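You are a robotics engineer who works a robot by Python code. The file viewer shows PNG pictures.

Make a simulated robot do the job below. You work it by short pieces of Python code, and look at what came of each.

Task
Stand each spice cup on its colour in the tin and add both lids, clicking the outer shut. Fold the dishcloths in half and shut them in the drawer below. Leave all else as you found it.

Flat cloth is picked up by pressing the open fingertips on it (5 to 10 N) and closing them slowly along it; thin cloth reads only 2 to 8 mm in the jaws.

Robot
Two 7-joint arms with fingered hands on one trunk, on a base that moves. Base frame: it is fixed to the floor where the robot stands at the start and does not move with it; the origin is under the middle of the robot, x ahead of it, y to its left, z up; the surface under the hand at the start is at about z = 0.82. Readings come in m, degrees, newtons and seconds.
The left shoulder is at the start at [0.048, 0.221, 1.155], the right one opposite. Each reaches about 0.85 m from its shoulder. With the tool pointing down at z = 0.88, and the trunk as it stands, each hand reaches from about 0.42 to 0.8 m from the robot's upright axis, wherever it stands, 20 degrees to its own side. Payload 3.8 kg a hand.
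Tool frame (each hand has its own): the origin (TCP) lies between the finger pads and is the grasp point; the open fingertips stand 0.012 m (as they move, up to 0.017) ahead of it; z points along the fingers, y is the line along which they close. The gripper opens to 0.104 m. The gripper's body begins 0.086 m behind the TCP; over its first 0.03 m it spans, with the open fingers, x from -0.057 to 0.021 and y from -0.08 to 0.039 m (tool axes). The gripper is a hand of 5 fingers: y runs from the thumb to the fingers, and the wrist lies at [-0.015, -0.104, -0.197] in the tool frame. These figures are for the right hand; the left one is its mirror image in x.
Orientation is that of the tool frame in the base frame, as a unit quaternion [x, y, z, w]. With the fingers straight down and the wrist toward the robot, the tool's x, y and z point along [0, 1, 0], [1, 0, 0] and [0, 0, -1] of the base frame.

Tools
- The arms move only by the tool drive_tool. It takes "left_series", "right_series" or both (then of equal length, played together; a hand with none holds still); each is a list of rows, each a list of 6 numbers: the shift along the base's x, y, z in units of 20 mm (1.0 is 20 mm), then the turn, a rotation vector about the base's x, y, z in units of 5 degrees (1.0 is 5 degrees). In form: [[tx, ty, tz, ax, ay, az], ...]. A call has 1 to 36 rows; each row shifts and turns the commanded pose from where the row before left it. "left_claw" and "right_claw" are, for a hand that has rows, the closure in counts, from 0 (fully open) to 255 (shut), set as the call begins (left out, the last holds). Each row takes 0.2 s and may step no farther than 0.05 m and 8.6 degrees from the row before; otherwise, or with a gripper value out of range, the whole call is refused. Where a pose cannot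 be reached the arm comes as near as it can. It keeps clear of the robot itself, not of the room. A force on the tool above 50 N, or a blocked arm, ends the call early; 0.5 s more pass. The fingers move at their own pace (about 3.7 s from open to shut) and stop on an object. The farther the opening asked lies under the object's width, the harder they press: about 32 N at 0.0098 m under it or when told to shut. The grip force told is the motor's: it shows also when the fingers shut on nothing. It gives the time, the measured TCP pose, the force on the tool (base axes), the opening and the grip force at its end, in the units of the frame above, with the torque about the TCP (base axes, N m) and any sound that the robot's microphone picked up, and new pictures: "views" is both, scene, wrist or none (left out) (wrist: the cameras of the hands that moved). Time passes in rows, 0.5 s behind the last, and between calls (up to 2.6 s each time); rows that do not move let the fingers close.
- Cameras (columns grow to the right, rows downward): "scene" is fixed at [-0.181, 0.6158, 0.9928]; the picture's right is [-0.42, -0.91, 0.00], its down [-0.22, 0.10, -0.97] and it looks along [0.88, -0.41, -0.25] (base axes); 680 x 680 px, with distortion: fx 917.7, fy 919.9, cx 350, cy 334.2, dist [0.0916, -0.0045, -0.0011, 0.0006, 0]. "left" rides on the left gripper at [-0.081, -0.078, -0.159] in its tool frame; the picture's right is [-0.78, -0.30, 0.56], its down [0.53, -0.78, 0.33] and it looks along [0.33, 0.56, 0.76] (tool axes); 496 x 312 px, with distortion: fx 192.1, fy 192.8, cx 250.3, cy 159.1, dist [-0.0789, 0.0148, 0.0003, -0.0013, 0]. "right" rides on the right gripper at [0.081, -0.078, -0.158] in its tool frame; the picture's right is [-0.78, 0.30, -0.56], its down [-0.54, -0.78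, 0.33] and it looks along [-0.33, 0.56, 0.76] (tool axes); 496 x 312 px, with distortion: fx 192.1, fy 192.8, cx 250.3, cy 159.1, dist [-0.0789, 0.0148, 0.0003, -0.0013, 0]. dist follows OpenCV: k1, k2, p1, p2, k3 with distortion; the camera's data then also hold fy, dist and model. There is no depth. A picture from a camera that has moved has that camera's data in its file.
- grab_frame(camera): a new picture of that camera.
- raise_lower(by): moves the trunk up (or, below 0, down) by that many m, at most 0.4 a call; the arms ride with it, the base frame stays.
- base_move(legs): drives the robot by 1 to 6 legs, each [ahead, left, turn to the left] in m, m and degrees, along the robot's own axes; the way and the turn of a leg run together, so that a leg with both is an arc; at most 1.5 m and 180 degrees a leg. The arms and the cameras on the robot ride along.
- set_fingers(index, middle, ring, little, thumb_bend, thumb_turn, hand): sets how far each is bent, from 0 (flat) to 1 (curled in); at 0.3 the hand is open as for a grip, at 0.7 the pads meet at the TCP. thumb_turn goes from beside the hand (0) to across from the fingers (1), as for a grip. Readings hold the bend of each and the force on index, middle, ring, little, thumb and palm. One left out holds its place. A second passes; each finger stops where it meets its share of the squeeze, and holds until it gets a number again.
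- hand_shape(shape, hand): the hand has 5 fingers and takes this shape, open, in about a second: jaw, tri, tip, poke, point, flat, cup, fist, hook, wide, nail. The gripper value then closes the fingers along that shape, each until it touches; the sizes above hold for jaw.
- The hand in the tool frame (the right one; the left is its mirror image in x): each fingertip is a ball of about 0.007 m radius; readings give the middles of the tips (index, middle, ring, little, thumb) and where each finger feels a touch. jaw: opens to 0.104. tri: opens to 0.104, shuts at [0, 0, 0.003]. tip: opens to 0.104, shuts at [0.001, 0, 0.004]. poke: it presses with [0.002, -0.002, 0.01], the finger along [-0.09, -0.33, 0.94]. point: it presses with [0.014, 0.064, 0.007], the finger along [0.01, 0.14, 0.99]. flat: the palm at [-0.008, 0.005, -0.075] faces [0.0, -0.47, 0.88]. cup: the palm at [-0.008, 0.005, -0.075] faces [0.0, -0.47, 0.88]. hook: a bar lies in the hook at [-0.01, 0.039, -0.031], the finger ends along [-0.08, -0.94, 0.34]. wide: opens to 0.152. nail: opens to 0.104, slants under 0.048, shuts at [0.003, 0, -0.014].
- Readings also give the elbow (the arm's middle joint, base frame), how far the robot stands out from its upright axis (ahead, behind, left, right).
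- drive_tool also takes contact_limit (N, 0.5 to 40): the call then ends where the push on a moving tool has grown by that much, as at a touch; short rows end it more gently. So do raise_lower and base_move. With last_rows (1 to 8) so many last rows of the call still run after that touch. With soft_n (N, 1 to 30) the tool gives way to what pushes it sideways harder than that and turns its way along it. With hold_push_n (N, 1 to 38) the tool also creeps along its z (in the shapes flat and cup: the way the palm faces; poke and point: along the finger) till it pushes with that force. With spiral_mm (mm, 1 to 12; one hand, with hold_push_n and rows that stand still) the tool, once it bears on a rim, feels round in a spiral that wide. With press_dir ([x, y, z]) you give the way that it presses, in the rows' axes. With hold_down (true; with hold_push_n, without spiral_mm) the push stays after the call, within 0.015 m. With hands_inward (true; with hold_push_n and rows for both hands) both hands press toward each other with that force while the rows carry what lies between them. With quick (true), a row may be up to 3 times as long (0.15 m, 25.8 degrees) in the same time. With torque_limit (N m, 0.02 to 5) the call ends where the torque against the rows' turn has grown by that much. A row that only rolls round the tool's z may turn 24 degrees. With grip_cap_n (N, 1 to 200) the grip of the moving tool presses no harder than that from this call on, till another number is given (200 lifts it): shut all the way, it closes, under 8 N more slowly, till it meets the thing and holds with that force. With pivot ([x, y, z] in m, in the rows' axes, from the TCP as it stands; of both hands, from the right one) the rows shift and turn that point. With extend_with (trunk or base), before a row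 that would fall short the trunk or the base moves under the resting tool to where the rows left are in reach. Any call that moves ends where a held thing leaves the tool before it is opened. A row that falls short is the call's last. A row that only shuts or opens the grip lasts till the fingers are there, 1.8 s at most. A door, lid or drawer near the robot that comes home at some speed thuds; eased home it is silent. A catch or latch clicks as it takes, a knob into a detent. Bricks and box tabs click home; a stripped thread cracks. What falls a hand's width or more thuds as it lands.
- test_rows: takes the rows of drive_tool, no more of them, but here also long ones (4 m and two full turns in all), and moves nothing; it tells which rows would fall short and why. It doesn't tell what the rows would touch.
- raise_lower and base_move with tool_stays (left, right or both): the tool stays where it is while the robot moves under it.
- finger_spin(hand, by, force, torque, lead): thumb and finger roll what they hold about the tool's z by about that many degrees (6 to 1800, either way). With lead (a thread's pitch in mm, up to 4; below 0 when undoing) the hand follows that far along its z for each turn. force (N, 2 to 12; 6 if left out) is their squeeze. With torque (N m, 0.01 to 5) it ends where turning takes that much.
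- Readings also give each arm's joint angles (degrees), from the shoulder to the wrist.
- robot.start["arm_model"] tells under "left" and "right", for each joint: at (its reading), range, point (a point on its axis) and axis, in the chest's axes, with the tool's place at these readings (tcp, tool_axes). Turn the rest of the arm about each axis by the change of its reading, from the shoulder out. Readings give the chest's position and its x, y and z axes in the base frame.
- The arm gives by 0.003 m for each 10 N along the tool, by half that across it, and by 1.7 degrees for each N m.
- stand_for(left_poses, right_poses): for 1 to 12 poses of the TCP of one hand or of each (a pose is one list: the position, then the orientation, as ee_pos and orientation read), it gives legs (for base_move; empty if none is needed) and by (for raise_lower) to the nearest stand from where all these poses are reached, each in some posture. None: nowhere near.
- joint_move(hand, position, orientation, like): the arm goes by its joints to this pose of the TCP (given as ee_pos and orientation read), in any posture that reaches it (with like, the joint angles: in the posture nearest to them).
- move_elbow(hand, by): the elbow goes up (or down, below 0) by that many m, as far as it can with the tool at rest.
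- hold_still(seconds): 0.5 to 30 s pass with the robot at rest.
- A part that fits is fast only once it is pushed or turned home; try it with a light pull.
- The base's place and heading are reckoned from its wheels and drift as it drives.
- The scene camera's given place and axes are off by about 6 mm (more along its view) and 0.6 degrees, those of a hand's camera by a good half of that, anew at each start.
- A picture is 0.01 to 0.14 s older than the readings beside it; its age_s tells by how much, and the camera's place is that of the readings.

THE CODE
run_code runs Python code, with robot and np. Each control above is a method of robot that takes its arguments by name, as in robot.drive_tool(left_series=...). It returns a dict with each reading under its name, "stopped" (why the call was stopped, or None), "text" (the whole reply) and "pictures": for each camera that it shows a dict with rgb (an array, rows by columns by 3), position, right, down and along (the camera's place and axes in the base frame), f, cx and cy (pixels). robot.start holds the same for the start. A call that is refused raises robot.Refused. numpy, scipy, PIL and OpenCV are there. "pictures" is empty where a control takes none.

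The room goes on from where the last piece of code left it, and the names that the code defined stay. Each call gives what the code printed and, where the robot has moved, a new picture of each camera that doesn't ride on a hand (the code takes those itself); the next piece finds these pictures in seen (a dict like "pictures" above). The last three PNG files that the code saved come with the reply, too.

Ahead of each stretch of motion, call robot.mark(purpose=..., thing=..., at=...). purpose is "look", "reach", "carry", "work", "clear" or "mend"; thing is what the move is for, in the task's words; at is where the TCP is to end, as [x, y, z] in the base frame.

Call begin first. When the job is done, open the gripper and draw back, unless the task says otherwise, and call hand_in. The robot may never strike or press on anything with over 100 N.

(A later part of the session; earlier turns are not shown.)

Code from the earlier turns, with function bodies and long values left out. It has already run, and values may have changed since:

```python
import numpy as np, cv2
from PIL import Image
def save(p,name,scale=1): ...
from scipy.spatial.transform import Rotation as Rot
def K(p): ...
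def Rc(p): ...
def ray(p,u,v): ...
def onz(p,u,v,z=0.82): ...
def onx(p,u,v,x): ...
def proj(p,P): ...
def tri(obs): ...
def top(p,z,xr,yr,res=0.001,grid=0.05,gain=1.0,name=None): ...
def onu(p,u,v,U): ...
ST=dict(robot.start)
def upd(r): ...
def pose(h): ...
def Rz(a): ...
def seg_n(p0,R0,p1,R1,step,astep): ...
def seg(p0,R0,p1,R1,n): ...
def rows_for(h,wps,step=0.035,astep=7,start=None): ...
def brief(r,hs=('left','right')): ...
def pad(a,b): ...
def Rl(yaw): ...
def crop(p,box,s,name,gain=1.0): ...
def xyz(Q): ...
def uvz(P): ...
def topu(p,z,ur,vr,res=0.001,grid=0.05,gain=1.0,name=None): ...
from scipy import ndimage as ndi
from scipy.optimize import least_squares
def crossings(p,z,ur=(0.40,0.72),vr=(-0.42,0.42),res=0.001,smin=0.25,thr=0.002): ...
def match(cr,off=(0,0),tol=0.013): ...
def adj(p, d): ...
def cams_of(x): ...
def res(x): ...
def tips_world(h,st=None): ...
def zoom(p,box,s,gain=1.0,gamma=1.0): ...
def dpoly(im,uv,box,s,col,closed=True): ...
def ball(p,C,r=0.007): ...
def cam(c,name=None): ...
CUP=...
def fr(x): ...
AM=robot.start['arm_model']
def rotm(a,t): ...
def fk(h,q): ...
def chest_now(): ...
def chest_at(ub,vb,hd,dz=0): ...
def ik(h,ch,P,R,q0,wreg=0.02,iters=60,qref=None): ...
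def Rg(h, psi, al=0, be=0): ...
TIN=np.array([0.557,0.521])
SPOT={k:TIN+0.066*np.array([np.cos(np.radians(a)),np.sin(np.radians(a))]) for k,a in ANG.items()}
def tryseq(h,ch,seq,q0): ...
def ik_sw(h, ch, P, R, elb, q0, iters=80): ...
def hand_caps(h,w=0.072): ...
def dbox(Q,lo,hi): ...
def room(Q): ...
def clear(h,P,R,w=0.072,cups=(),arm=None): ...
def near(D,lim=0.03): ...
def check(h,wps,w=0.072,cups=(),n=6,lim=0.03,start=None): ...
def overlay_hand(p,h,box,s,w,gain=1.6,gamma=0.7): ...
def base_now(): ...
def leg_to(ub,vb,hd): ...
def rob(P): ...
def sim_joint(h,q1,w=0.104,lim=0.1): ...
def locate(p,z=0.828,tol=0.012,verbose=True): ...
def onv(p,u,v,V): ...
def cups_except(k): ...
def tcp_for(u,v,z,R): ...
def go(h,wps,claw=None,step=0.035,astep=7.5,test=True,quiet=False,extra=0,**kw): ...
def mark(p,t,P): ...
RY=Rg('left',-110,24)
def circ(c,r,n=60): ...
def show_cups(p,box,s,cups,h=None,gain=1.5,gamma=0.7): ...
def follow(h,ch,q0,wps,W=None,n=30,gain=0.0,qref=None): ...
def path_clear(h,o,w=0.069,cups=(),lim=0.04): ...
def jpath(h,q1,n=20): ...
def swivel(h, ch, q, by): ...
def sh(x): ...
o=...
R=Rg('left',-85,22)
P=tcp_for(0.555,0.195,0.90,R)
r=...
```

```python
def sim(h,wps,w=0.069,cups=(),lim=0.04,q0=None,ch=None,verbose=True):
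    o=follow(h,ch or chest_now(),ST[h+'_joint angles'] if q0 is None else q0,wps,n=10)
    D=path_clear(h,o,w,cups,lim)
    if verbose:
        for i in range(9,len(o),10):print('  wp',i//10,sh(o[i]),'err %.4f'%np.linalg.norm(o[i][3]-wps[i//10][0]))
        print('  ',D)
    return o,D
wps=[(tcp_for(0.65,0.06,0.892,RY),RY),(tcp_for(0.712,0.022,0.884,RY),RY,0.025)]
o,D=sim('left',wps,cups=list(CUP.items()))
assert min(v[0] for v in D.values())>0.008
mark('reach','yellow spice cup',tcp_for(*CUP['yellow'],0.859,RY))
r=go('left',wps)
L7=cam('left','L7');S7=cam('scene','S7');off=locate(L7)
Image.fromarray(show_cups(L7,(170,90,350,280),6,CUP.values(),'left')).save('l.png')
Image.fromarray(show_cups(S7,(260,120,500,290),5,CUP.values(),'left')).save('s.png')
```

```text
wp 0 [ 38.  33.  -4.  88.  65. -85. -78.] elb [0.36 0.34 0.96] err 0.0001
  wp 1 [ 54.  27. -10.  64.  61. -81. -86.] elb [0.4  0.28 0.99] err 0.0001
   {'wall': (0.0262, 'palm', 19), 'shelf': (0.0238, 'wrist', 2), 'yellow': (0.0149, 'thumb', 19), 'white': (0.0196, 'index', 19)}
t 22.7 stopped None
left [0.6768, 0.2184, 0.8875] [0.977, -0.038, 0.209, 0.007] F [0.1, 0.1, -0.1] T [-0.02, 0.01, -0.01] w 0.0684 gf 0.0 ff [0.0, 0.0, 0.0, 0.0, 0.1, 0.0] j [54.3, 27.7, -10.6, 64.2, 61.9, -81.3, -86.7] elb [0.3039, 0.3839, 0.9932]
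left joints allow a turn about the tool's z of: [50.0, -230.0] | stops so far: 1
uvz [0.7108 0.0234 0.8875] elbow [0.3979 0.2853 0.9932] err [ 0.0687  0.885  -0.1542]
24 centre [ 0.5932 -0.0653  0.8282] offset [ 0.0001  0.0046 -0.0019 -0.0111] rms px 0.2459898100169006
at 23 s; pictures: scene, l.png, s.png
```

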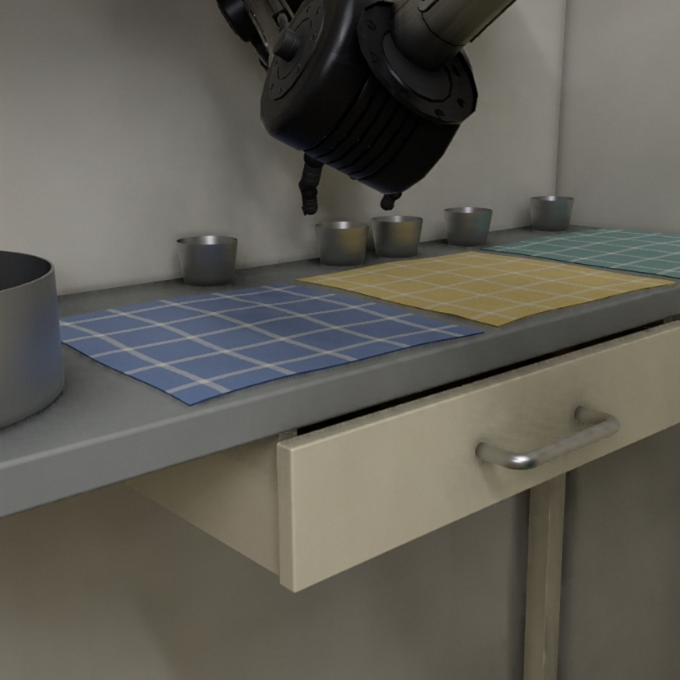

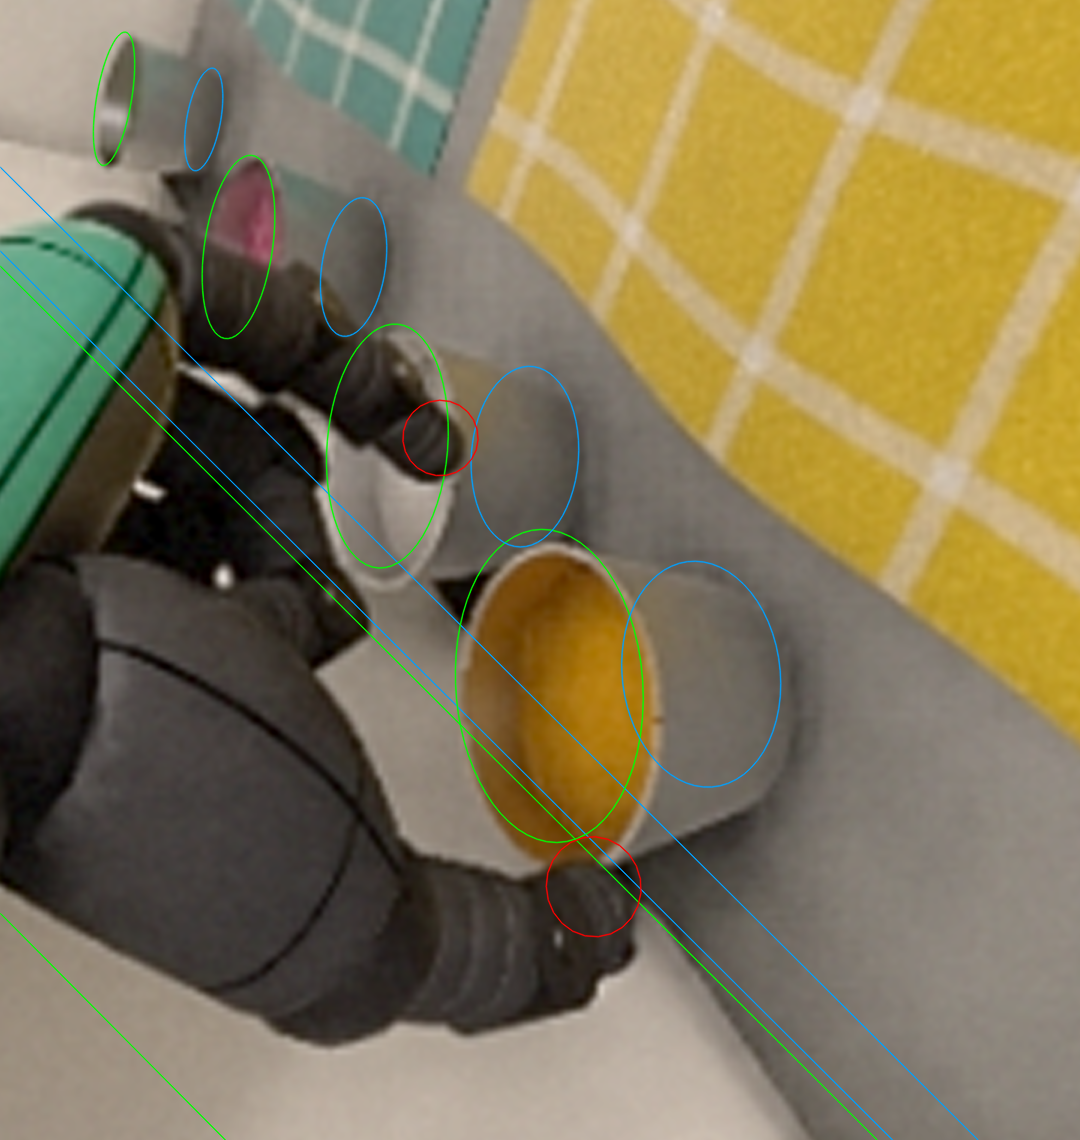

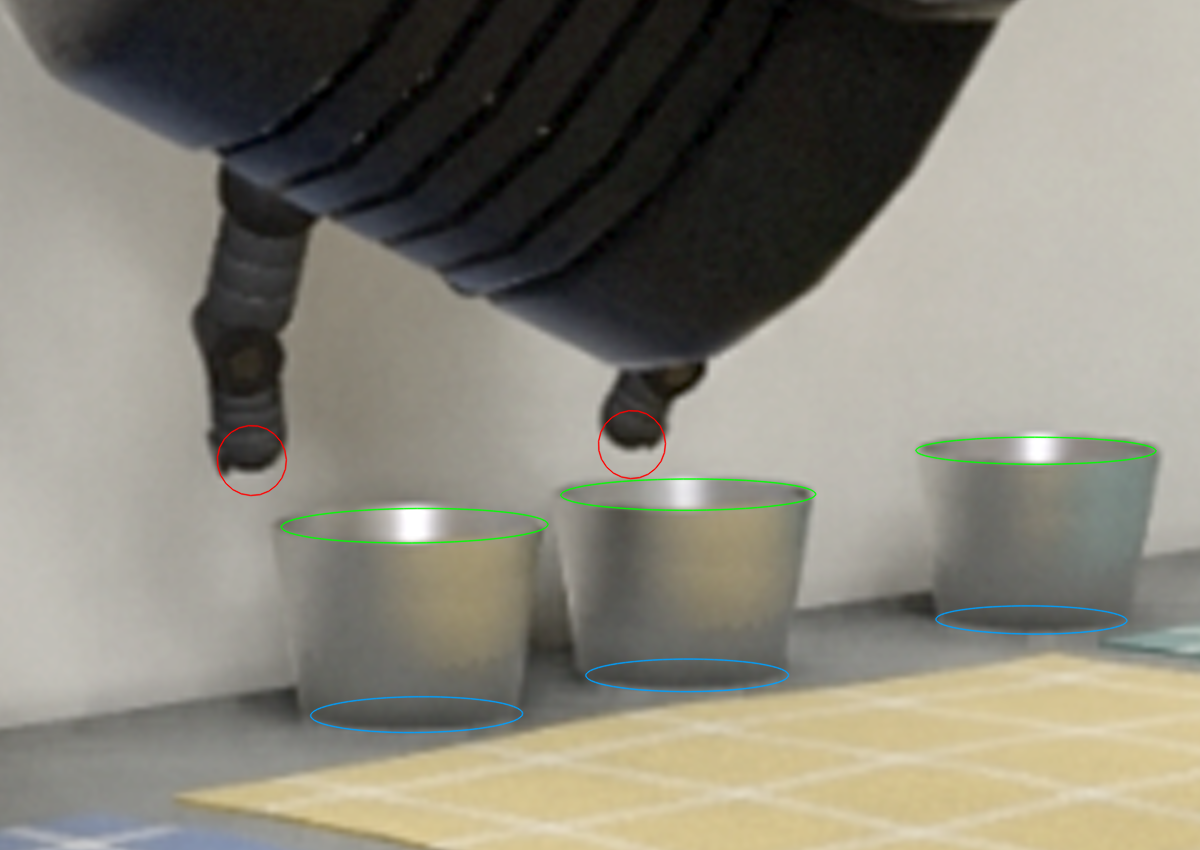

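```python
def dpoly(im,uv,box,s,col,closed=True):
    if (uv<-5000).any(): return
    q=((uv-np.array(box[:2]))*s*16).round().astype(np.int32)
    if np.abs(q).max()<1e6: cv2.polylines(im,[q],closed,col,1,cv2.LINE_AA,4)
def ridge_fit(p,c0,r,fixz=False,rng=0.004,n=72,mask=None,fitr=False,iters=3,sig=0.0):
    # fit a level circle to a thin bright line
    g=p['rgb'].astype(float).min(2);c=np.array(list(c0)+[r],float)
    for it in range(iters):
        uv=proj(p,xyz(circ(c[:3],c[3],n)));t=np.roll(uv,-1,0)-np.roll(uv,1,0);nrm=np.stack([t[:,1],-t[:,0]],1);nrm/=np.linalg.norm(nrm,axis=1)[:,None]
        W=(4,2.5,1.5)[min(it,2)];ss=np.arange(-W,W+.01,0.1)
        f=lambda d:ndi.map_coordinates(g,[(uv[:,1,None]+(ss+d)*nrm[:,1,None]),(uv[:,0,None]+(ss+d)*nrm[:,0,None])],order=3,mode='nearest')
        resp=f(0)-np.maximum(f(-1.6),f(1.6));k=resp.argmax(1);best=resp.max(1);ok=(best>3)&(k>0)&(k<len(ss)-1)&(uv[:,0]>2)&(uv[:,0]<493)&(uv[:,1]>2)&(uv[:,1]<309)
        if mask is not None: ok&=mask(uv)
        E=uv+ss[k][:,None]*nrm
        def rf(x):
            cc=x.copy();u2=proj(p,xyz(circ(cc[:3],cc[3],n)))
            return np.r_[((u2-E)*nrm).sum(1)[ok],(cc[2]-c0[2])/(1e-5 if fixz else 0.01),(cc[3]-r)/(0.01 if fitr else 1e-5)]
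        s=least_squares(rf,c,loss='soft_l1',f_scale=0.4,x_scale=0.001);c=s.x
    return c,int(ok.sum()),float(np.median(np.abs(s.fun[:-2]))),E[ok]
c0=[0.727,0.0226,0.865]
for fz,fr in((True,True),(False,False)):
    c,n,e,E=ridge_fit(L7,c0,0.0275,fixz=fz,fitr=fr);print(c,n,e)
box=(230,165,320,245);im=show_cups(L7,box,12,[c0],'left')
for q in E:cv2.circle(im,tuple(((q-box[:2])*12).astype(int)),2,(255,0,255),-1)
Image.fromarray(im).save('l.png')
```

```text
[0.73   0.0212 0.865  0.029 ] 51 0.14493734989025747
[0.7239 0.0273 0.8717 0.0275] 51 0.15430075399722543
at 23 s; pictures: l.png
```

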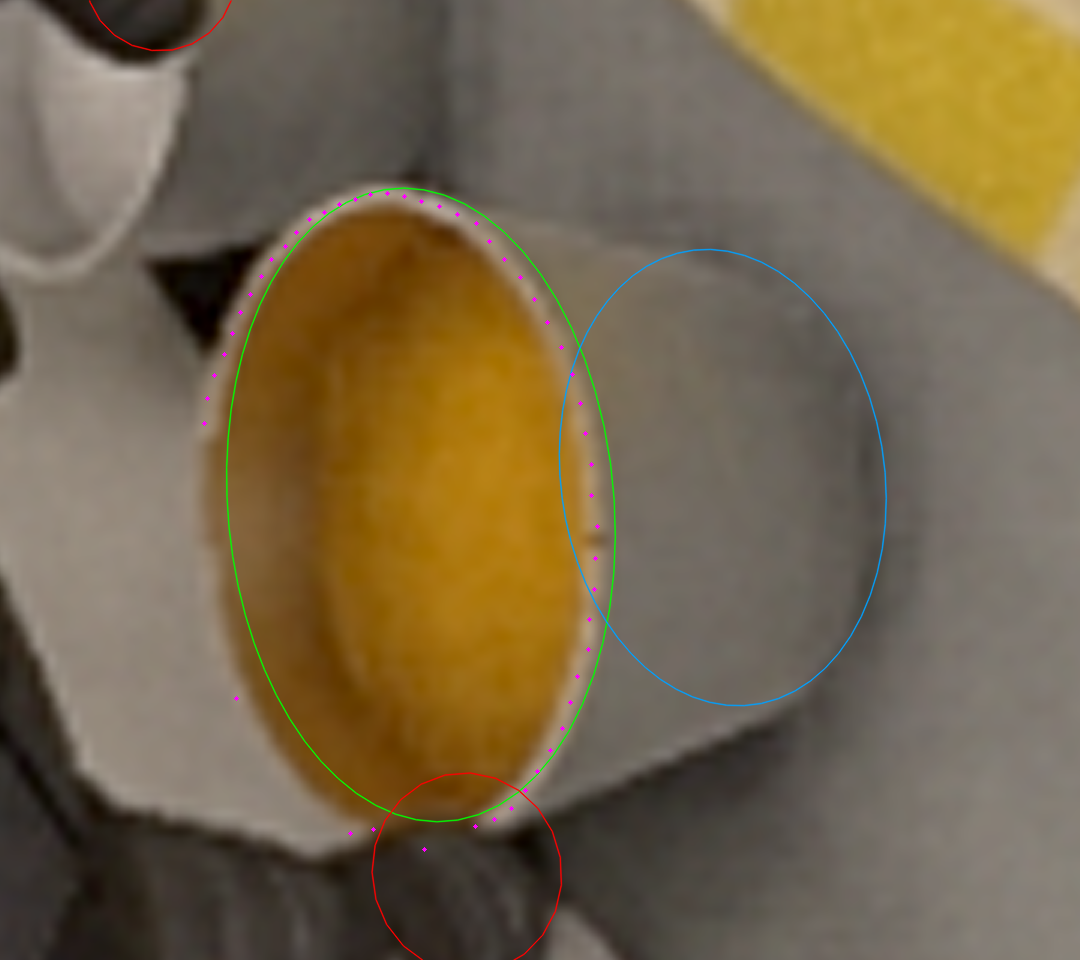

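```python
P=tcp_for(0.728,0.023,0.858,RY)
wps=[(tcp_for(0.724,0.023,0.872,RY),RY,0.012),(P,RY,0.008)]
mark('reach','yellow spice cup',P)
r=go('left',wps,contact_limit=4)
def grip(h,claw=255,cap=8,n=3):
    r=upd(robot.drive_tool(**{h+'_series':[[0.]*6]*n,h+'_claw':claw},grip_cap_n=cap));brief(r,(h,))
    print({k:v for k,v in r.items() if k.startswith(h) and ('touch' in k or 'fingertips' in k)});return r
if r['stopped'] is None:
    r=grip('left',150,8)
    L8=cam('left','L8');S8=cam('scene','S8')
    Image.fromarray(show_cups(L8,(170,120,320,280),6,[(0.728,0.023,0.867)],'left')).save('l.png')
    Image.fromarray(show_cups(S8,(260,120,500,290),5,CUP.values(),'left')).save('s.png')
```

```text
t 24.4 stopped None
left [0.6919, 0.2236, 0.8617] [0.978, -0.033, 0.208, 0.006] F [0.0, 0.0, 0.0] T [-0.01, -0.01, 0.0] w 0.0684 gf 0.0 ff [0.0, 0.0, 0.0, 0.0, 0.0, 0.1] j [56.3, 26.4, -11.2, 56.1, 61.5, -78.0, -91.6] elb [0.31, 0.3758, 0.9981]
left joints allow a turn about the tool's z of: [30.0, -220.0] | stops so far: 1
uvz [0.7267 0.0242 0.8617] elbow [0.4016 0.2758 0.9981] err [0.0641 0.7135 0.0458]
t 25.9 stopped None
left [0.6919, 0.2239, 0.8618] [0.977, -0.034, 0.209, 0.005] F [-0.1, -0.1, -0.1] T [-0.01, -0.02, 0.02] w 0.0507 gf 7.9 ff [7.2, 0.1, 0.1, 0.0, 7.1, 0.0] j [56.3, 26.4, -11.2, 56.2, 61.5, -78.0, -91.6] elb [0.3091, 0.3762, 0.9979]
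left joints allow a turn about the tool's z of: [30.0, -220.0] | stops so far: 1
{'left_fingertips': [[0.0002, 0.0318, 0.0041], [0.0087, -0.0027, -0.0555], [0.0255, -0.0062, -0.0632], [0.0373, -0.0064, -0.0698], [0.0002, -0.0353, 0.0033]], 'left_touch': [[0.0006, 0.0273, 0.0048], None, None, None, [-0.0015, -0.029, 0.0031]]}
at 26 s; pictures: scene, l.png, s.png
```

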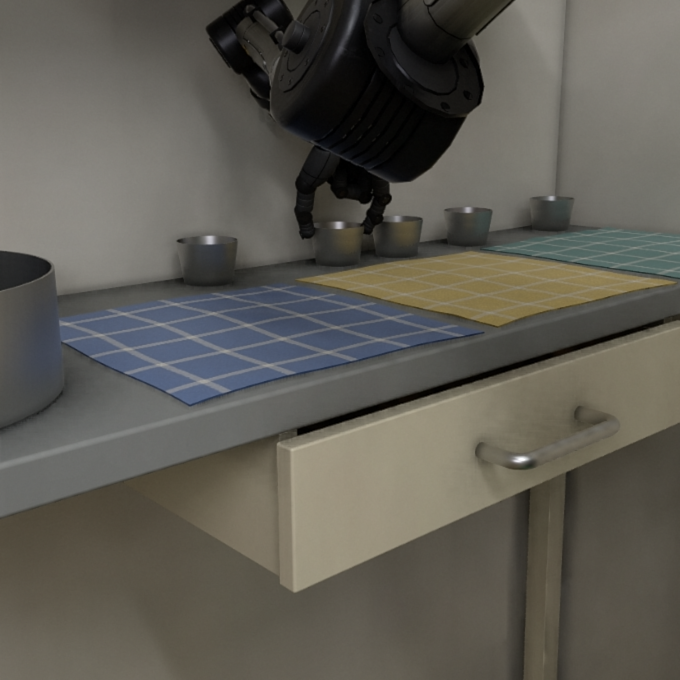

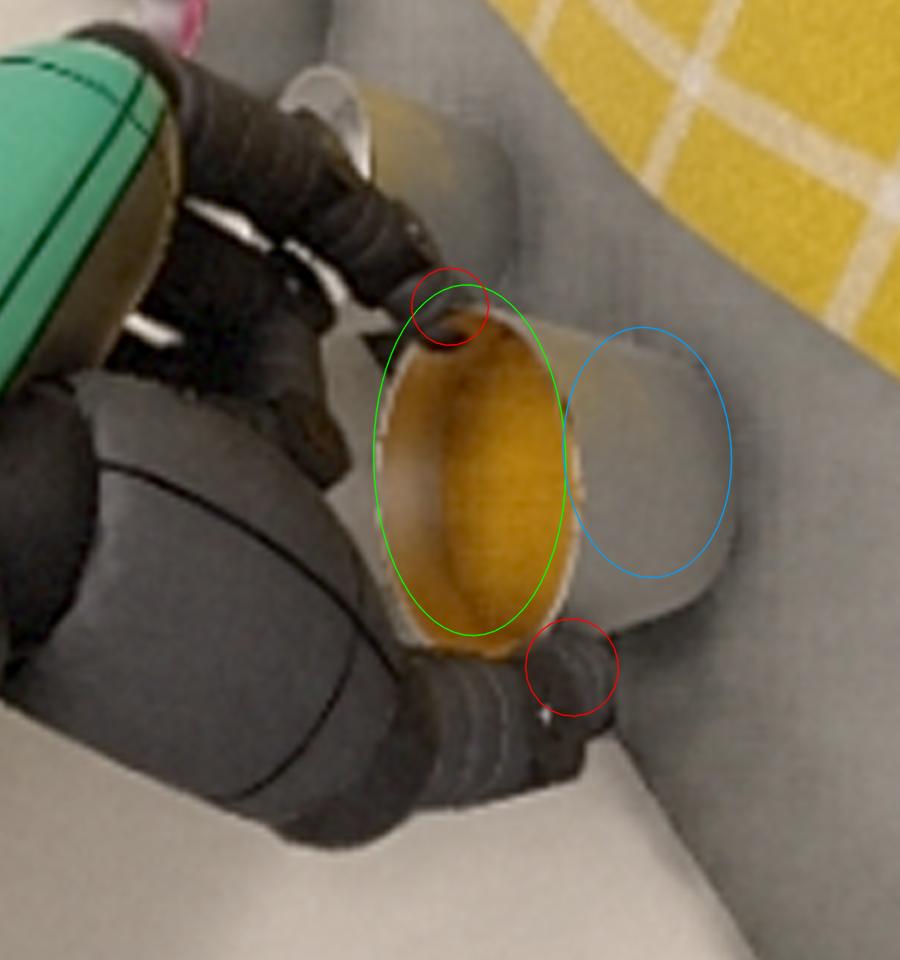

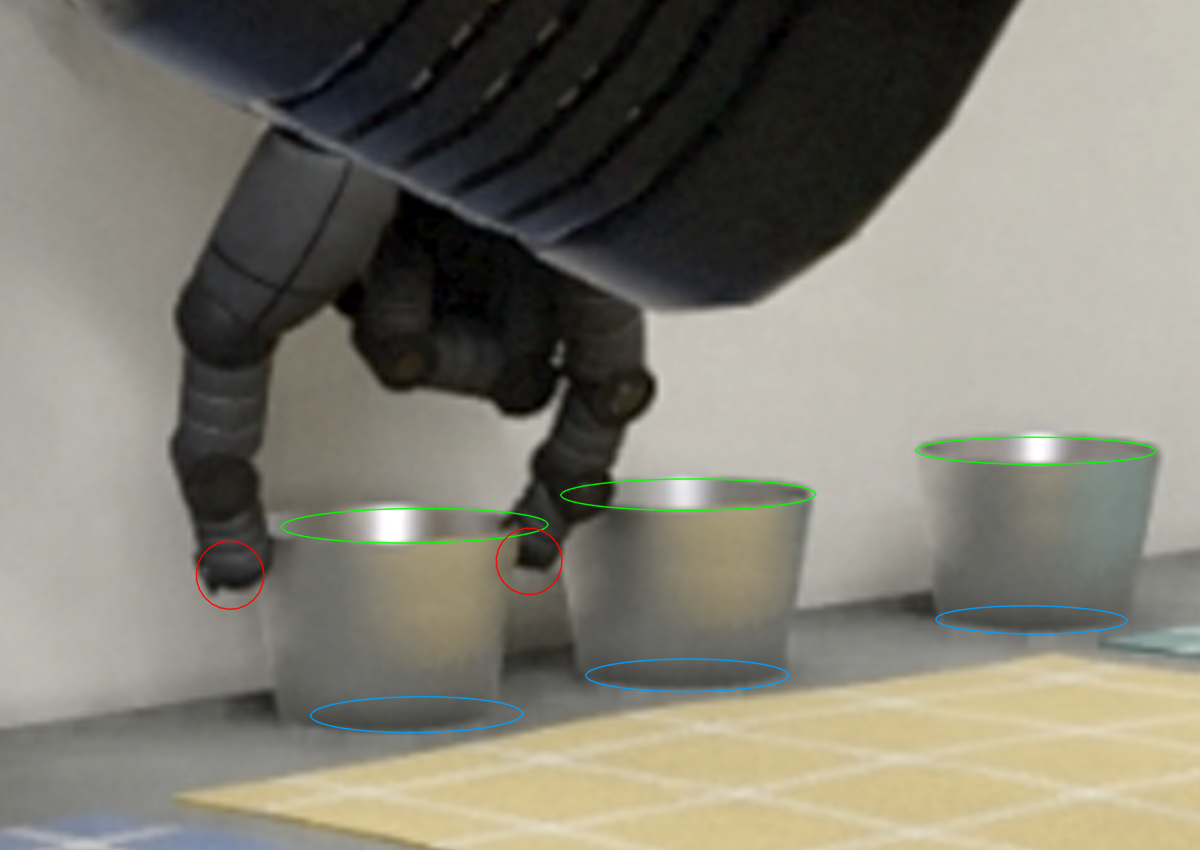

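```python
def G(u,v,z,psi,al,step=None,h='left',be=0):
    R=Rg(h,psi,al,be);return (tcp_for(u,v,z,R),R) if step is None else (tcp_for(u,v,z,R),R,step)
wps=[G(0.715,0.025,0.875,-110,24,0.012),G(0.66,0.08,0.885,-100,24,0.03),G(0.53,0.27,0.905,-55,24),G(0.52,0.35,0.945,-35,24),G(0.557,0.524,0.945,-30,24)]
o,D=sim('left',wps,w=0.056,cups=cups_except('yellow'))
assert min(v[0] for v in D.values())>0.008
mark('carry','yellow spice cup',G(0.557,0.524,0.862,-30,24)[0])
r=go('left',wps);print(r['left_touch'])
L9=cam('left','L9');S9=cam('scene','S9');save(L9,'l.png',2.5)
```

```text
wp 0 [ 54.  28. -11.  63.  62. -80. -88.] elb [0.4  0.29 0.99] err 0.0000
  wp 1 [ 34.  35.  -2.  92.  60. -81. -69.] elb [0.35 0.35 0.95] err 0.0000
  wp 2 [-13.  28.  36. 140.  41. -85. -31.] elb [0.18 0.45 0.91] err 0.0000
  wp 3 [-12.  27.  48. 143.  36. -95. -21.] elb [0.17 0.45 0.91] err 0.0000
  wp 4 [-13.  31.  70. 120.  48. -90. -42.] elb [0.18 0.47 0.93] err 0.0001
   {'wall': (0.0115, 'palm', 0), 'shelf': (0.0293, 'wrist', 23), 'counter': (0.0254, 'index', 0), 'tin': (0.0381, 'index', 44), 'white': (0.0166, 'index', 0)}
t 31.2 stopped None
left [0.3911, 0.6557, 0.9488] [0.77, 0.603, 0.165, -0.125] F [0.2, -0.3, -0.7] T [0.03, 0.02, 0.03] w 0.0501 gf 7.8 ff [7.4, 0.0, 0.1, 0.0, 7.3, 0.0] j [-11.6, 30.4, 69.8, 119.5, 47.3, -90.6, -42.4] elb [0.0478, 0.5, 0.9239]
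left joints allow a turn about the tool's z of: [120.0, -270.0] | stops so far: 1
uvz [0.5567 0.5225 0.9488] elbow [0.1838 0.4675 0.9239] err [0.5048 0.0475 0.1458]
[[0.0013, 0.0269, 0.0036], None, None, None, [0.0005, -0.0289, 0.0035]]
at 31 s; pictures: scene, l.png
```

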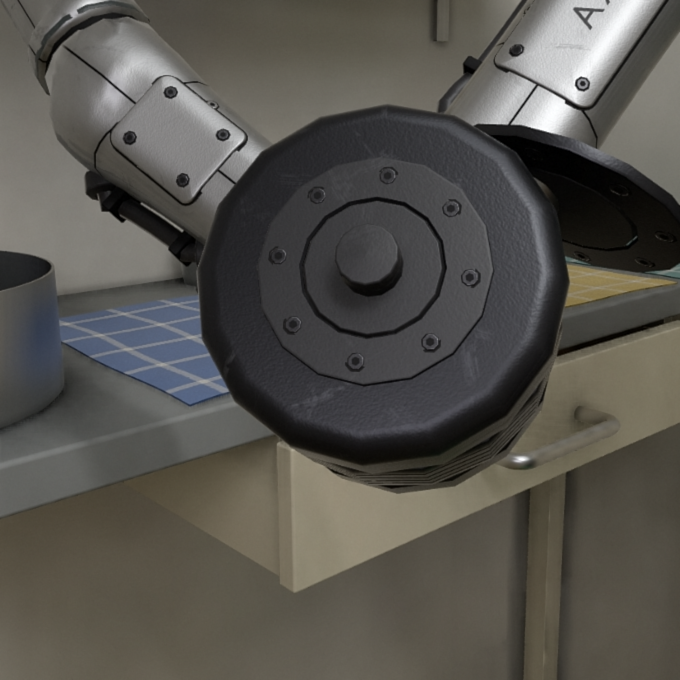

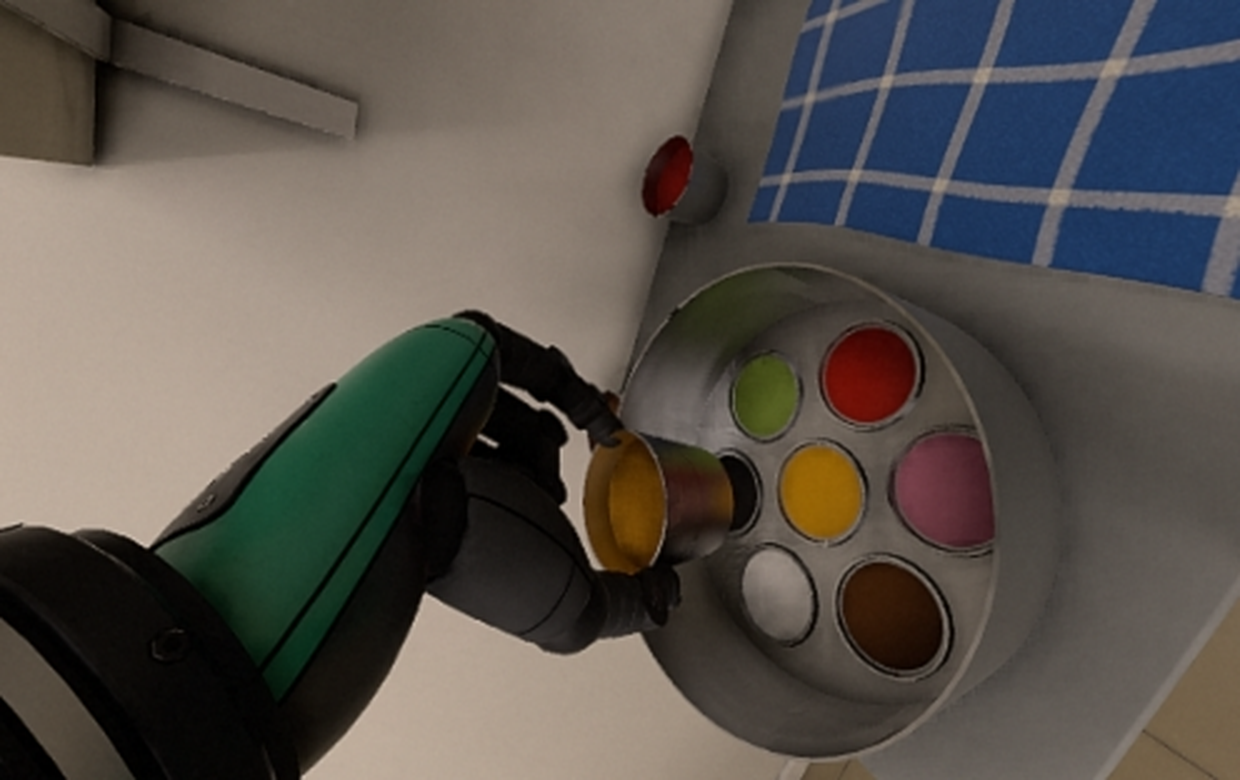

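```python
off9=locate(L9)
c,n,e,E=ridge_fit(L9,[0.557,0.524,0.897],0.102,fixz=True,fitr=True,n=180);print('tin rim',c,n,e)
c2,n,e,E=ridge_fit(L9,c[:3],c[3],fixz=True,fitr=True,n=180);print('tin rim',c2,n,e)
a=topu(L9,0.829,(0.44,0.68),(0.40,0.64),res=0.0003,gain=1.8,grid=0.02);Image.fromarray(a).save('c.png')
P,R=pose('left');cc=uvz(P+R.apply([0,-0.001,0.004]))+[0,0,0.008];print(cc)
Image.fromarray(show_cups(L9,(215,150,315,250),10,[cc],'left')).save('l.png')
```

```text
8 centre [0.5848 0.3219 0.8281] offset [-0.0037  0.0022 -0.0027  0.0215] rms px 0.11427236493147894
tin rim [0.5558 0.5214 0.897  0.1007] 64 0.28481277039372477
tin rim [0.5544 0.5193 0.897  0.1   ] 83 0.3286175477984015
[0.5566 0.5244 0.9531]
at 31 s; pictures: c.png, l.png
```

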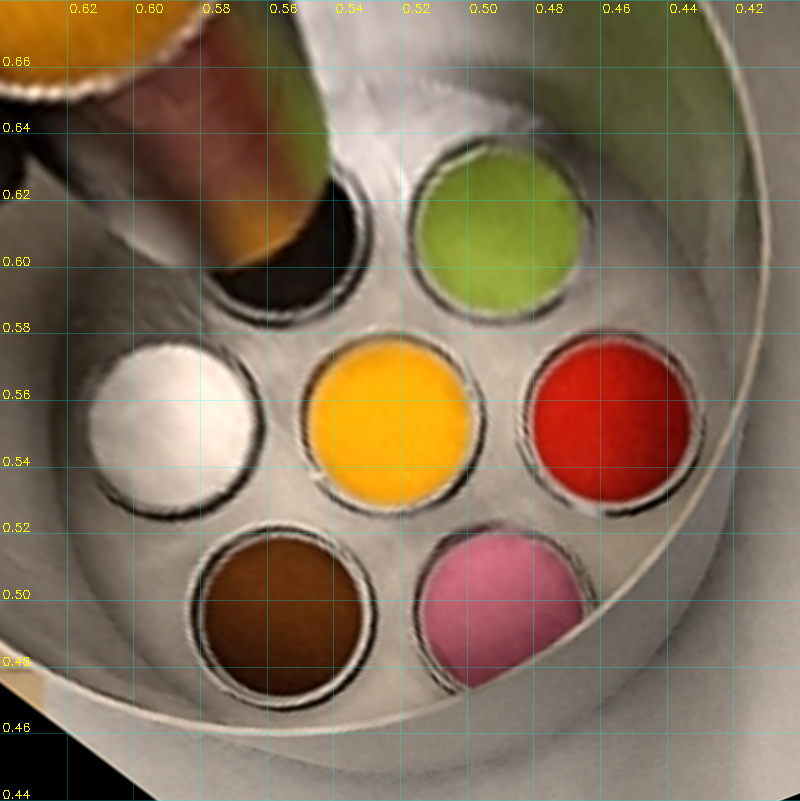

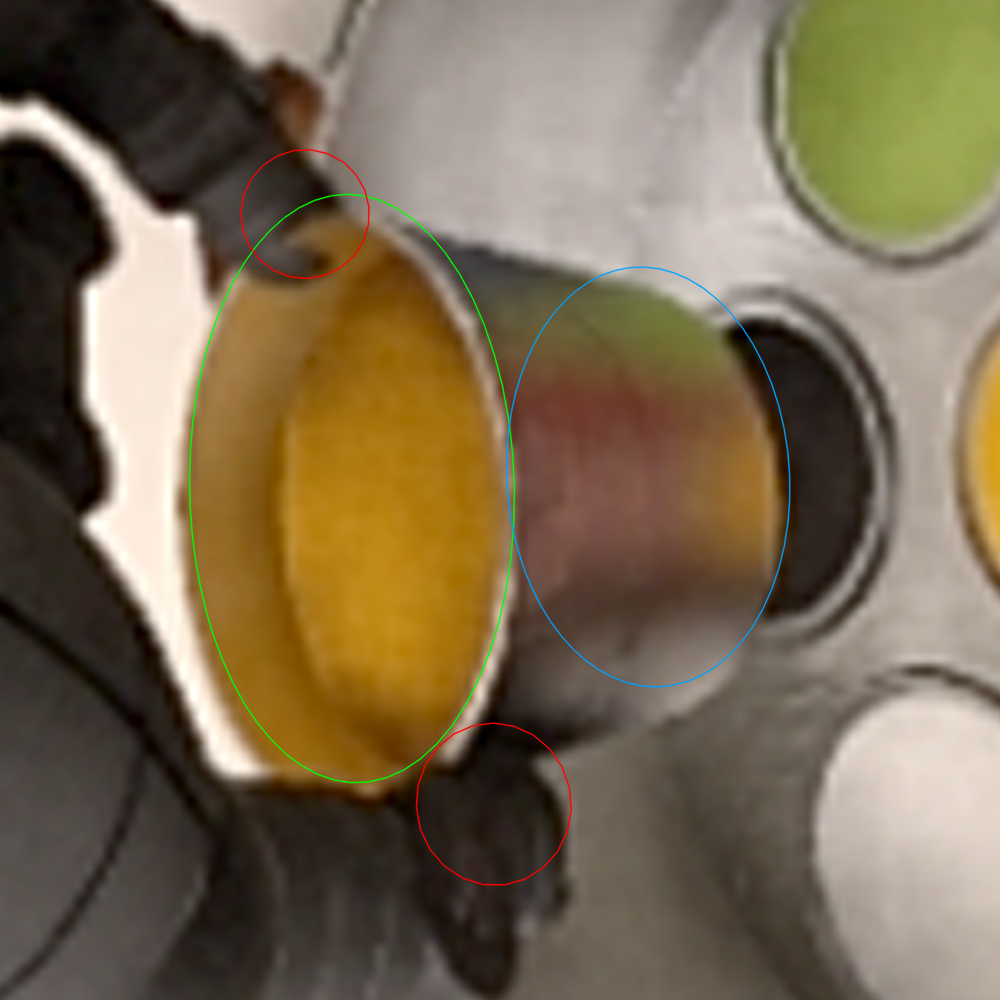

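```python
OFFS={k:v-TIN for k,v in SPOT.items()}
def fit_spots(p,c0,names,fixz=False,r0=0.0247):
    rgb=p['rgb'].astype(float);x=np.array([c0[0],c0[1],c0[2],0.,r0]);n=48;t=np.linspace(0,2*np.pi,n,endpoint=False)
    def cen(x,k):return x[:2]+Rz(x[3]).apply([*OFFS[k],0])[:2]
    for it,W in enumerate((0.005,0.003,0.002)):
        E=[]
        for k in names:
            c=cen(x,k);rs=np.arange(x[4]-W-0.003,x[4]+W,0.0002)
            Q=np.stack([c[0]+np.outer(np.cos(t),rs),c[1]+np.outer(np.sin(t),rs),np.full((n,len(rs)),x[2])],-1)
            uv=proj(p,xyz(Q.reshape(-1,3)));col=np.stack([ndi.map_coordinates(rgb[...,j],[uv[:,1],uv[:,0]],order=1,mode='nearest') for j in range(3)],-1).reshape(n,len(rs),3)
            ref=np.median(col[:,:5].reshape(-1,3),0);ins=col[:,:5].mean(1)
            good=np.linalg.norm(ins/(ins.sum(1,keepdims=True)+30)-ref/(ref.sum()+30),axis=1)<0.06
            d=np.linalg.norm(col-ins[:,None],axis=2);g=np.gradient(ndi.gaussian_filter1d(d,2,axis=1),axis=1);g[:,:12]=0
            j=g.argmax(1);uv=uv.reshape(n,len(rs),2)
            for i in range(n):
                if good[i] and g[i,j[i]]>1.0 and 12<j[i]<len(rs)-1 and 0<uv[i,j[i],0]<495 and 0<uv[i,j[i],1]<311:E.append((k,ray(p,*uv[i,j[i]])))
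        o=uvz(p['position']);Dr=uvz(np.array([e[1] for e in E]))
        def f(y):
            X=o+Dr*((y[2]-o[2])/Dr[:,2])[:,None];C_=np.array([cen(y,e[0]) for e in E])
            return np.r_[(np.linalg.norm(X[:,:2]-C_,axis=1)-y[4])/0.0005,(y[2]-c0[2])/(1e-5 if fixz else 0.0005),y[3]/0.5,(y[4]-r0)/0.0003]
        s=least_squares(f,x,loss='cauchy',x_scale=[.001,.001,.001,1,.001]);x=s.x
    print('spots',x,len(E),'med',np.median(np.abs(s.fun))*0.5,'mm');return x,{k:cen(x,k) for k in OFFS}
x,SP=fit_spots(L9,[0.553,0.523,0.8275],['yellow','red','green','brown','pink'])
x,SP=fit_spots(L9,[0.553,0.523,0.8275],['yellow','red','green','brown','pink'],fixz=True)
def cup_model(c,tilt=(0,0),n=60):
    Rt=Rot.from_rotvec([tilt[0],tilt[1],0],degrees=True)
    return c+Rt.apply(circ([0,0,0],0.0283,n)),c+Rt.apply(circ([0,0,-0.04],0.0222,n)),c+Rt.apply([0,0,-0.04])
def held_nominal(h='left',depth=0.009):
    P,R=pose(h);T=ST[h+'_touch'];m=(np.array(T[0])+np.array(T[4]))/2
    return uvz(P+R.apply(m))+[0,0,depth]
def show_held(p,c,tilt=(0,0),spots=None,z=0.8275,box=(215,130,400,290),s=6,name='l.png'):
    im=zoom(p,box,s,1.5,0.7);a,b,_=cup_model(np.array(c),tilt)
    dpoly(im,proj(p,xyz(a)),box,s,(0,255,0));dpoly(im,proj(p,xyz(b)),box,s,(0,160,255))
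    if spots:
        for k,q in spots.items():dpoly(im,proj(p,xyz(circ([*q,z],0.0247))),box,s,(255,0,255))
    Image.fromarray(im).save(name)
cc=held_nominal();dn=uvz(L9['down']);rt=uvz(L9['right']);print(cc,dn,rt)
cc2=cc+0.0014*dn
show_held(L9,cc2,spots=SP)
```

```text
spots [0.5525 0.5226 0.8293 0.4092 0.0239] 213 med 0.3769393720947176 mm
spots [0.5536 0.523  0.8275 0.3366 0.0241] 211 med 0.47944114087541256 mm
[0.557  0.5249 0.9549] [-0.3629  0.9272 -0.0927] [-0.4942 -0.2759 -0.8244]
at 31 s; pictures: l.png
```

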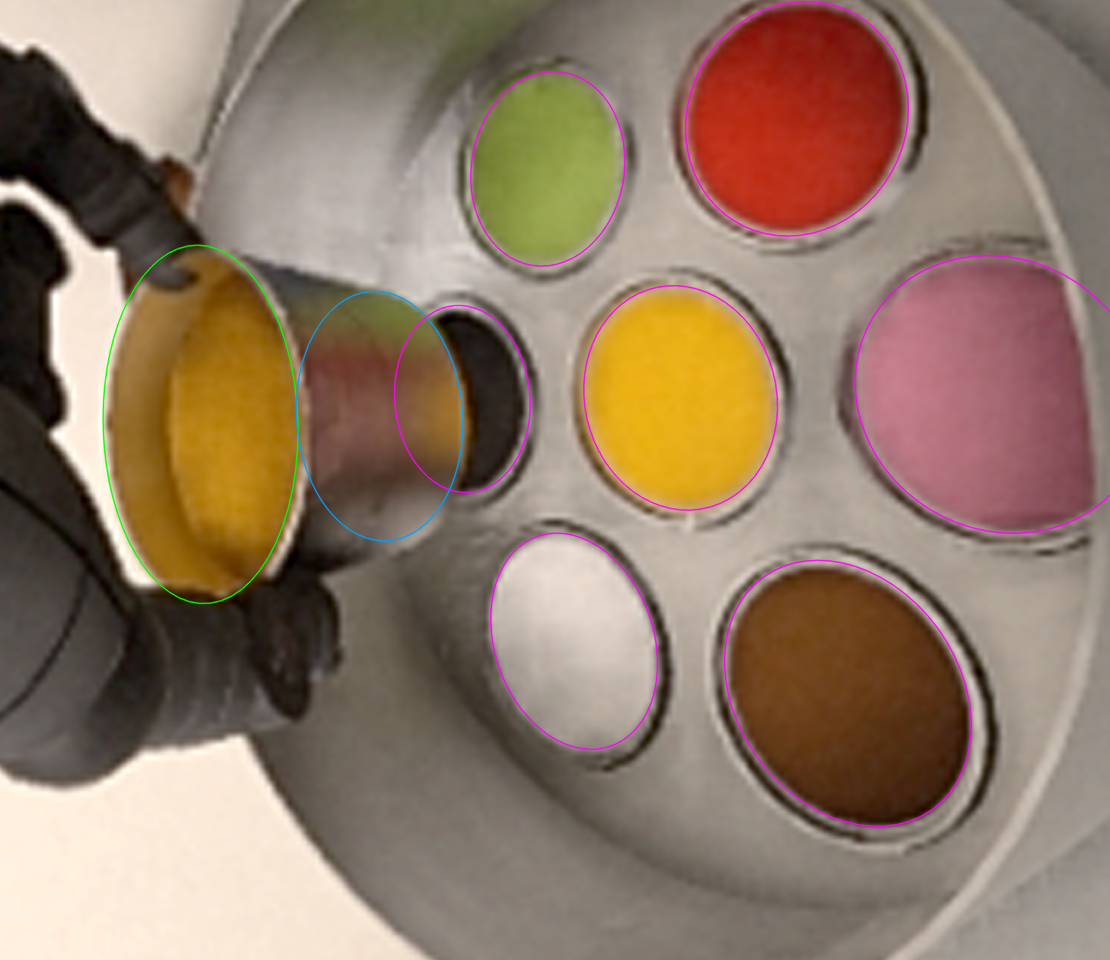

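```python
def shift(h,d,R=None):
    P,R0=pose(h);return (P+xyz(np.array(d,float)),R if R is not None else R0)
Rp=Rg('left',-30,24)
d=np.array([0.553,0.5228])-cc2[:2]
w1=shift('left',[d[0],d[1],-0.04],Rp);w2=shift('left',[d[0],d[1],-0.075],Rp);w3=shift('left',[d[0],d[1],-0.093],Rp)
r=go('left',[w1+(0.025,),w2+(0.018,)])
L10=cam('left','L10');x,SP=fit_spots(L10,[0.553,0.523,0.8285],['red','brown','pink']);cc=held_nominal()+0.0014*uvz(L10['down']);print(cc)
show_held(L10,cc,spots=SP,z=x[2],box=(200,110,400,300),s=5)
```

```text
t 32.6 stopped None
left [0.3883, 0.6515, 0.874] [0.771, 0.602, 0.163, -0.129] F [0.3, -0.3, -0.6] T [0.04, 0.03, 0.04] w 0.0501 gf 7.9 ff [7.4, 0.0, 0.0, 0.0, 7.4, 0.0] j [-14.0, 21.4, 65.1, 118.1, 43.3, -80.5, -47.1] elb [0.021, 0.4672, 0.9041]
left joints allow a turn about the tool's z of: [180.0, -270.0] | stops so far: 1
uvz [0.5528 0.5192 0.874 ] elbow [0.149  0.4433 0.9041] err [-0.4281  0.0635  0.2   ]
spots [0.5529 0.522  0.8288 0.3124 0.0239] 68 med 0.17921601346637325 mm
[0.5525 0.5227 0.8795]
at 33 s; pictures: scene, l.png
```

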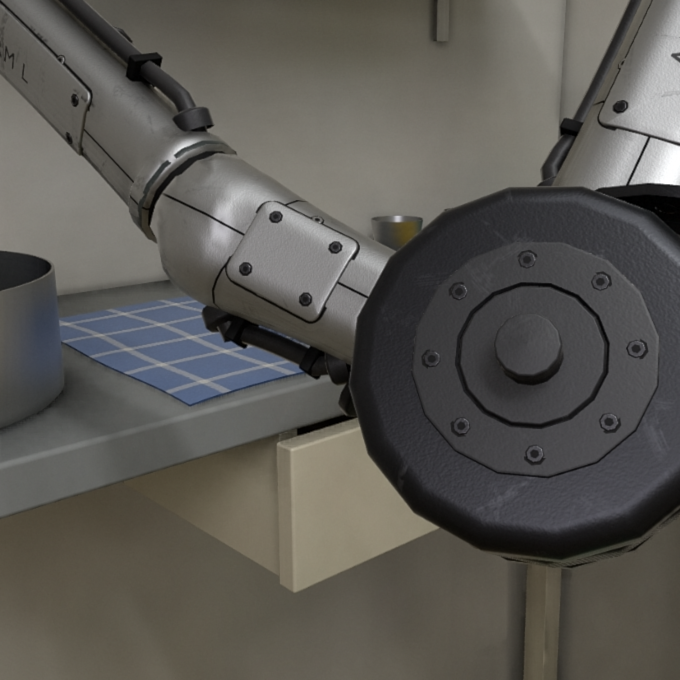

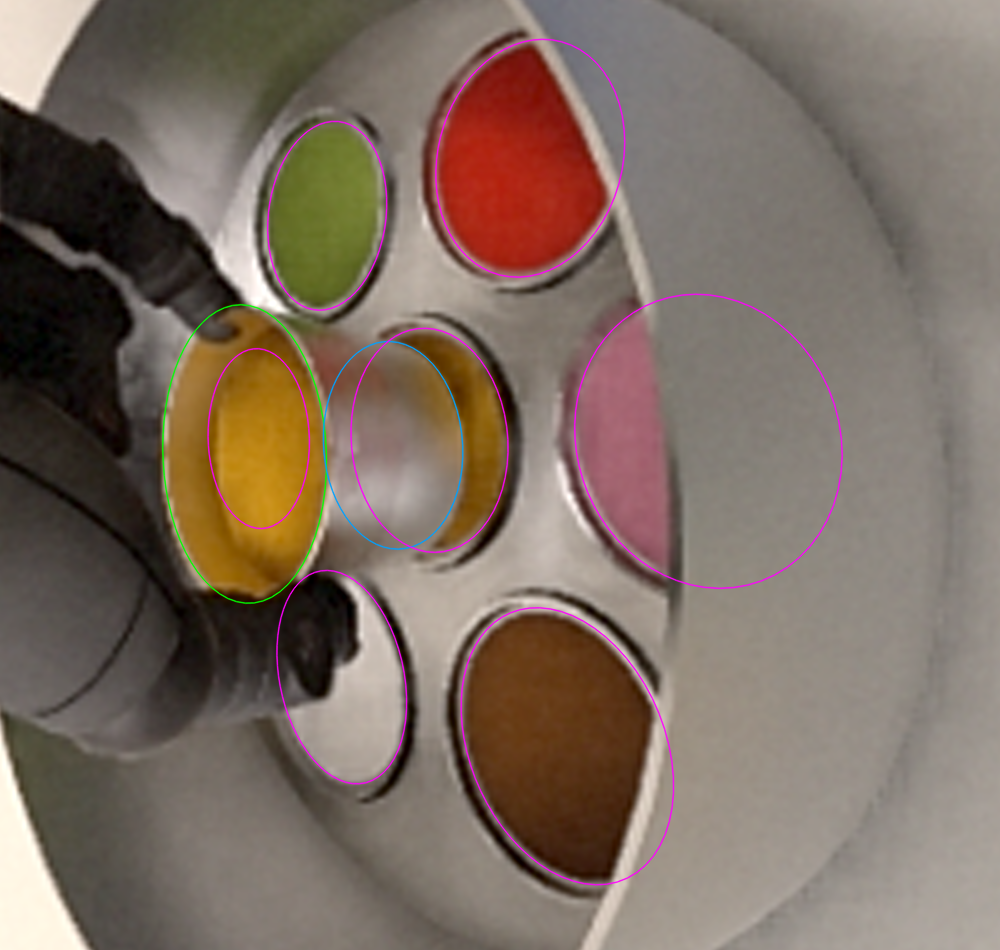

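```python
w1=shift('left',[0.0003,-0.0005,-0.007],Rp);w2=shift('left',[0.0003,-0.0005,-0.016],Rp)
r=go('left',[w1+(0.0035,),w2+(0.0015,)],contact_limit=1.5);print(r['left_touch'])
L11=cam('left','L11');cc=held_nominal()+0.0014*uvz(L11['down']);print(cc)
show_held(L11,cc,spots=SP,z=x[2],box=(220,150,330,250),s=9)
```

```text
t 34.6 stopped stopped in row 8 (left hand): the force on the tool changed by as much as was asked; the commanded pose now lies on the row's line, as far along as the tool got
left [0.3884, 0.6511, 0.8634] [0.771, 0.602, 0.163, -0.128] F [0.1, -0.2, -0.4] T [0.02, 0.01, 0.02] w 0.0501 gf 7.8 ff [8.0, 0.1, 0.0, 0.0, 7.9, 0.1] j [-14.2, 20.5, 64.4, 117.4, 42.9, -78.9, -47.8] elb [0.0179, 0.463, 0.9018]
left joints allow a turn about the tool's z of: [180.0, -270.0] | stops so far: 1 | stopped in row 8 (left hand): the force on the tool changed by as much as was asked; the commanded pose now lies on the row's line, as far along as the tool got
uvz [0.5528 0.5188 0.8634] elbow [0.1448 0.4401 0.9018] err [-0.3262 -0.0021  5.4   ]
[[0.0012, 0.0275, 0.0037], None, None, None, [-0.0009, -0.0288, 0.0022]]
[0.5524 0.5216 0.8696]
at 35 s; pictures: scene, l.png
```

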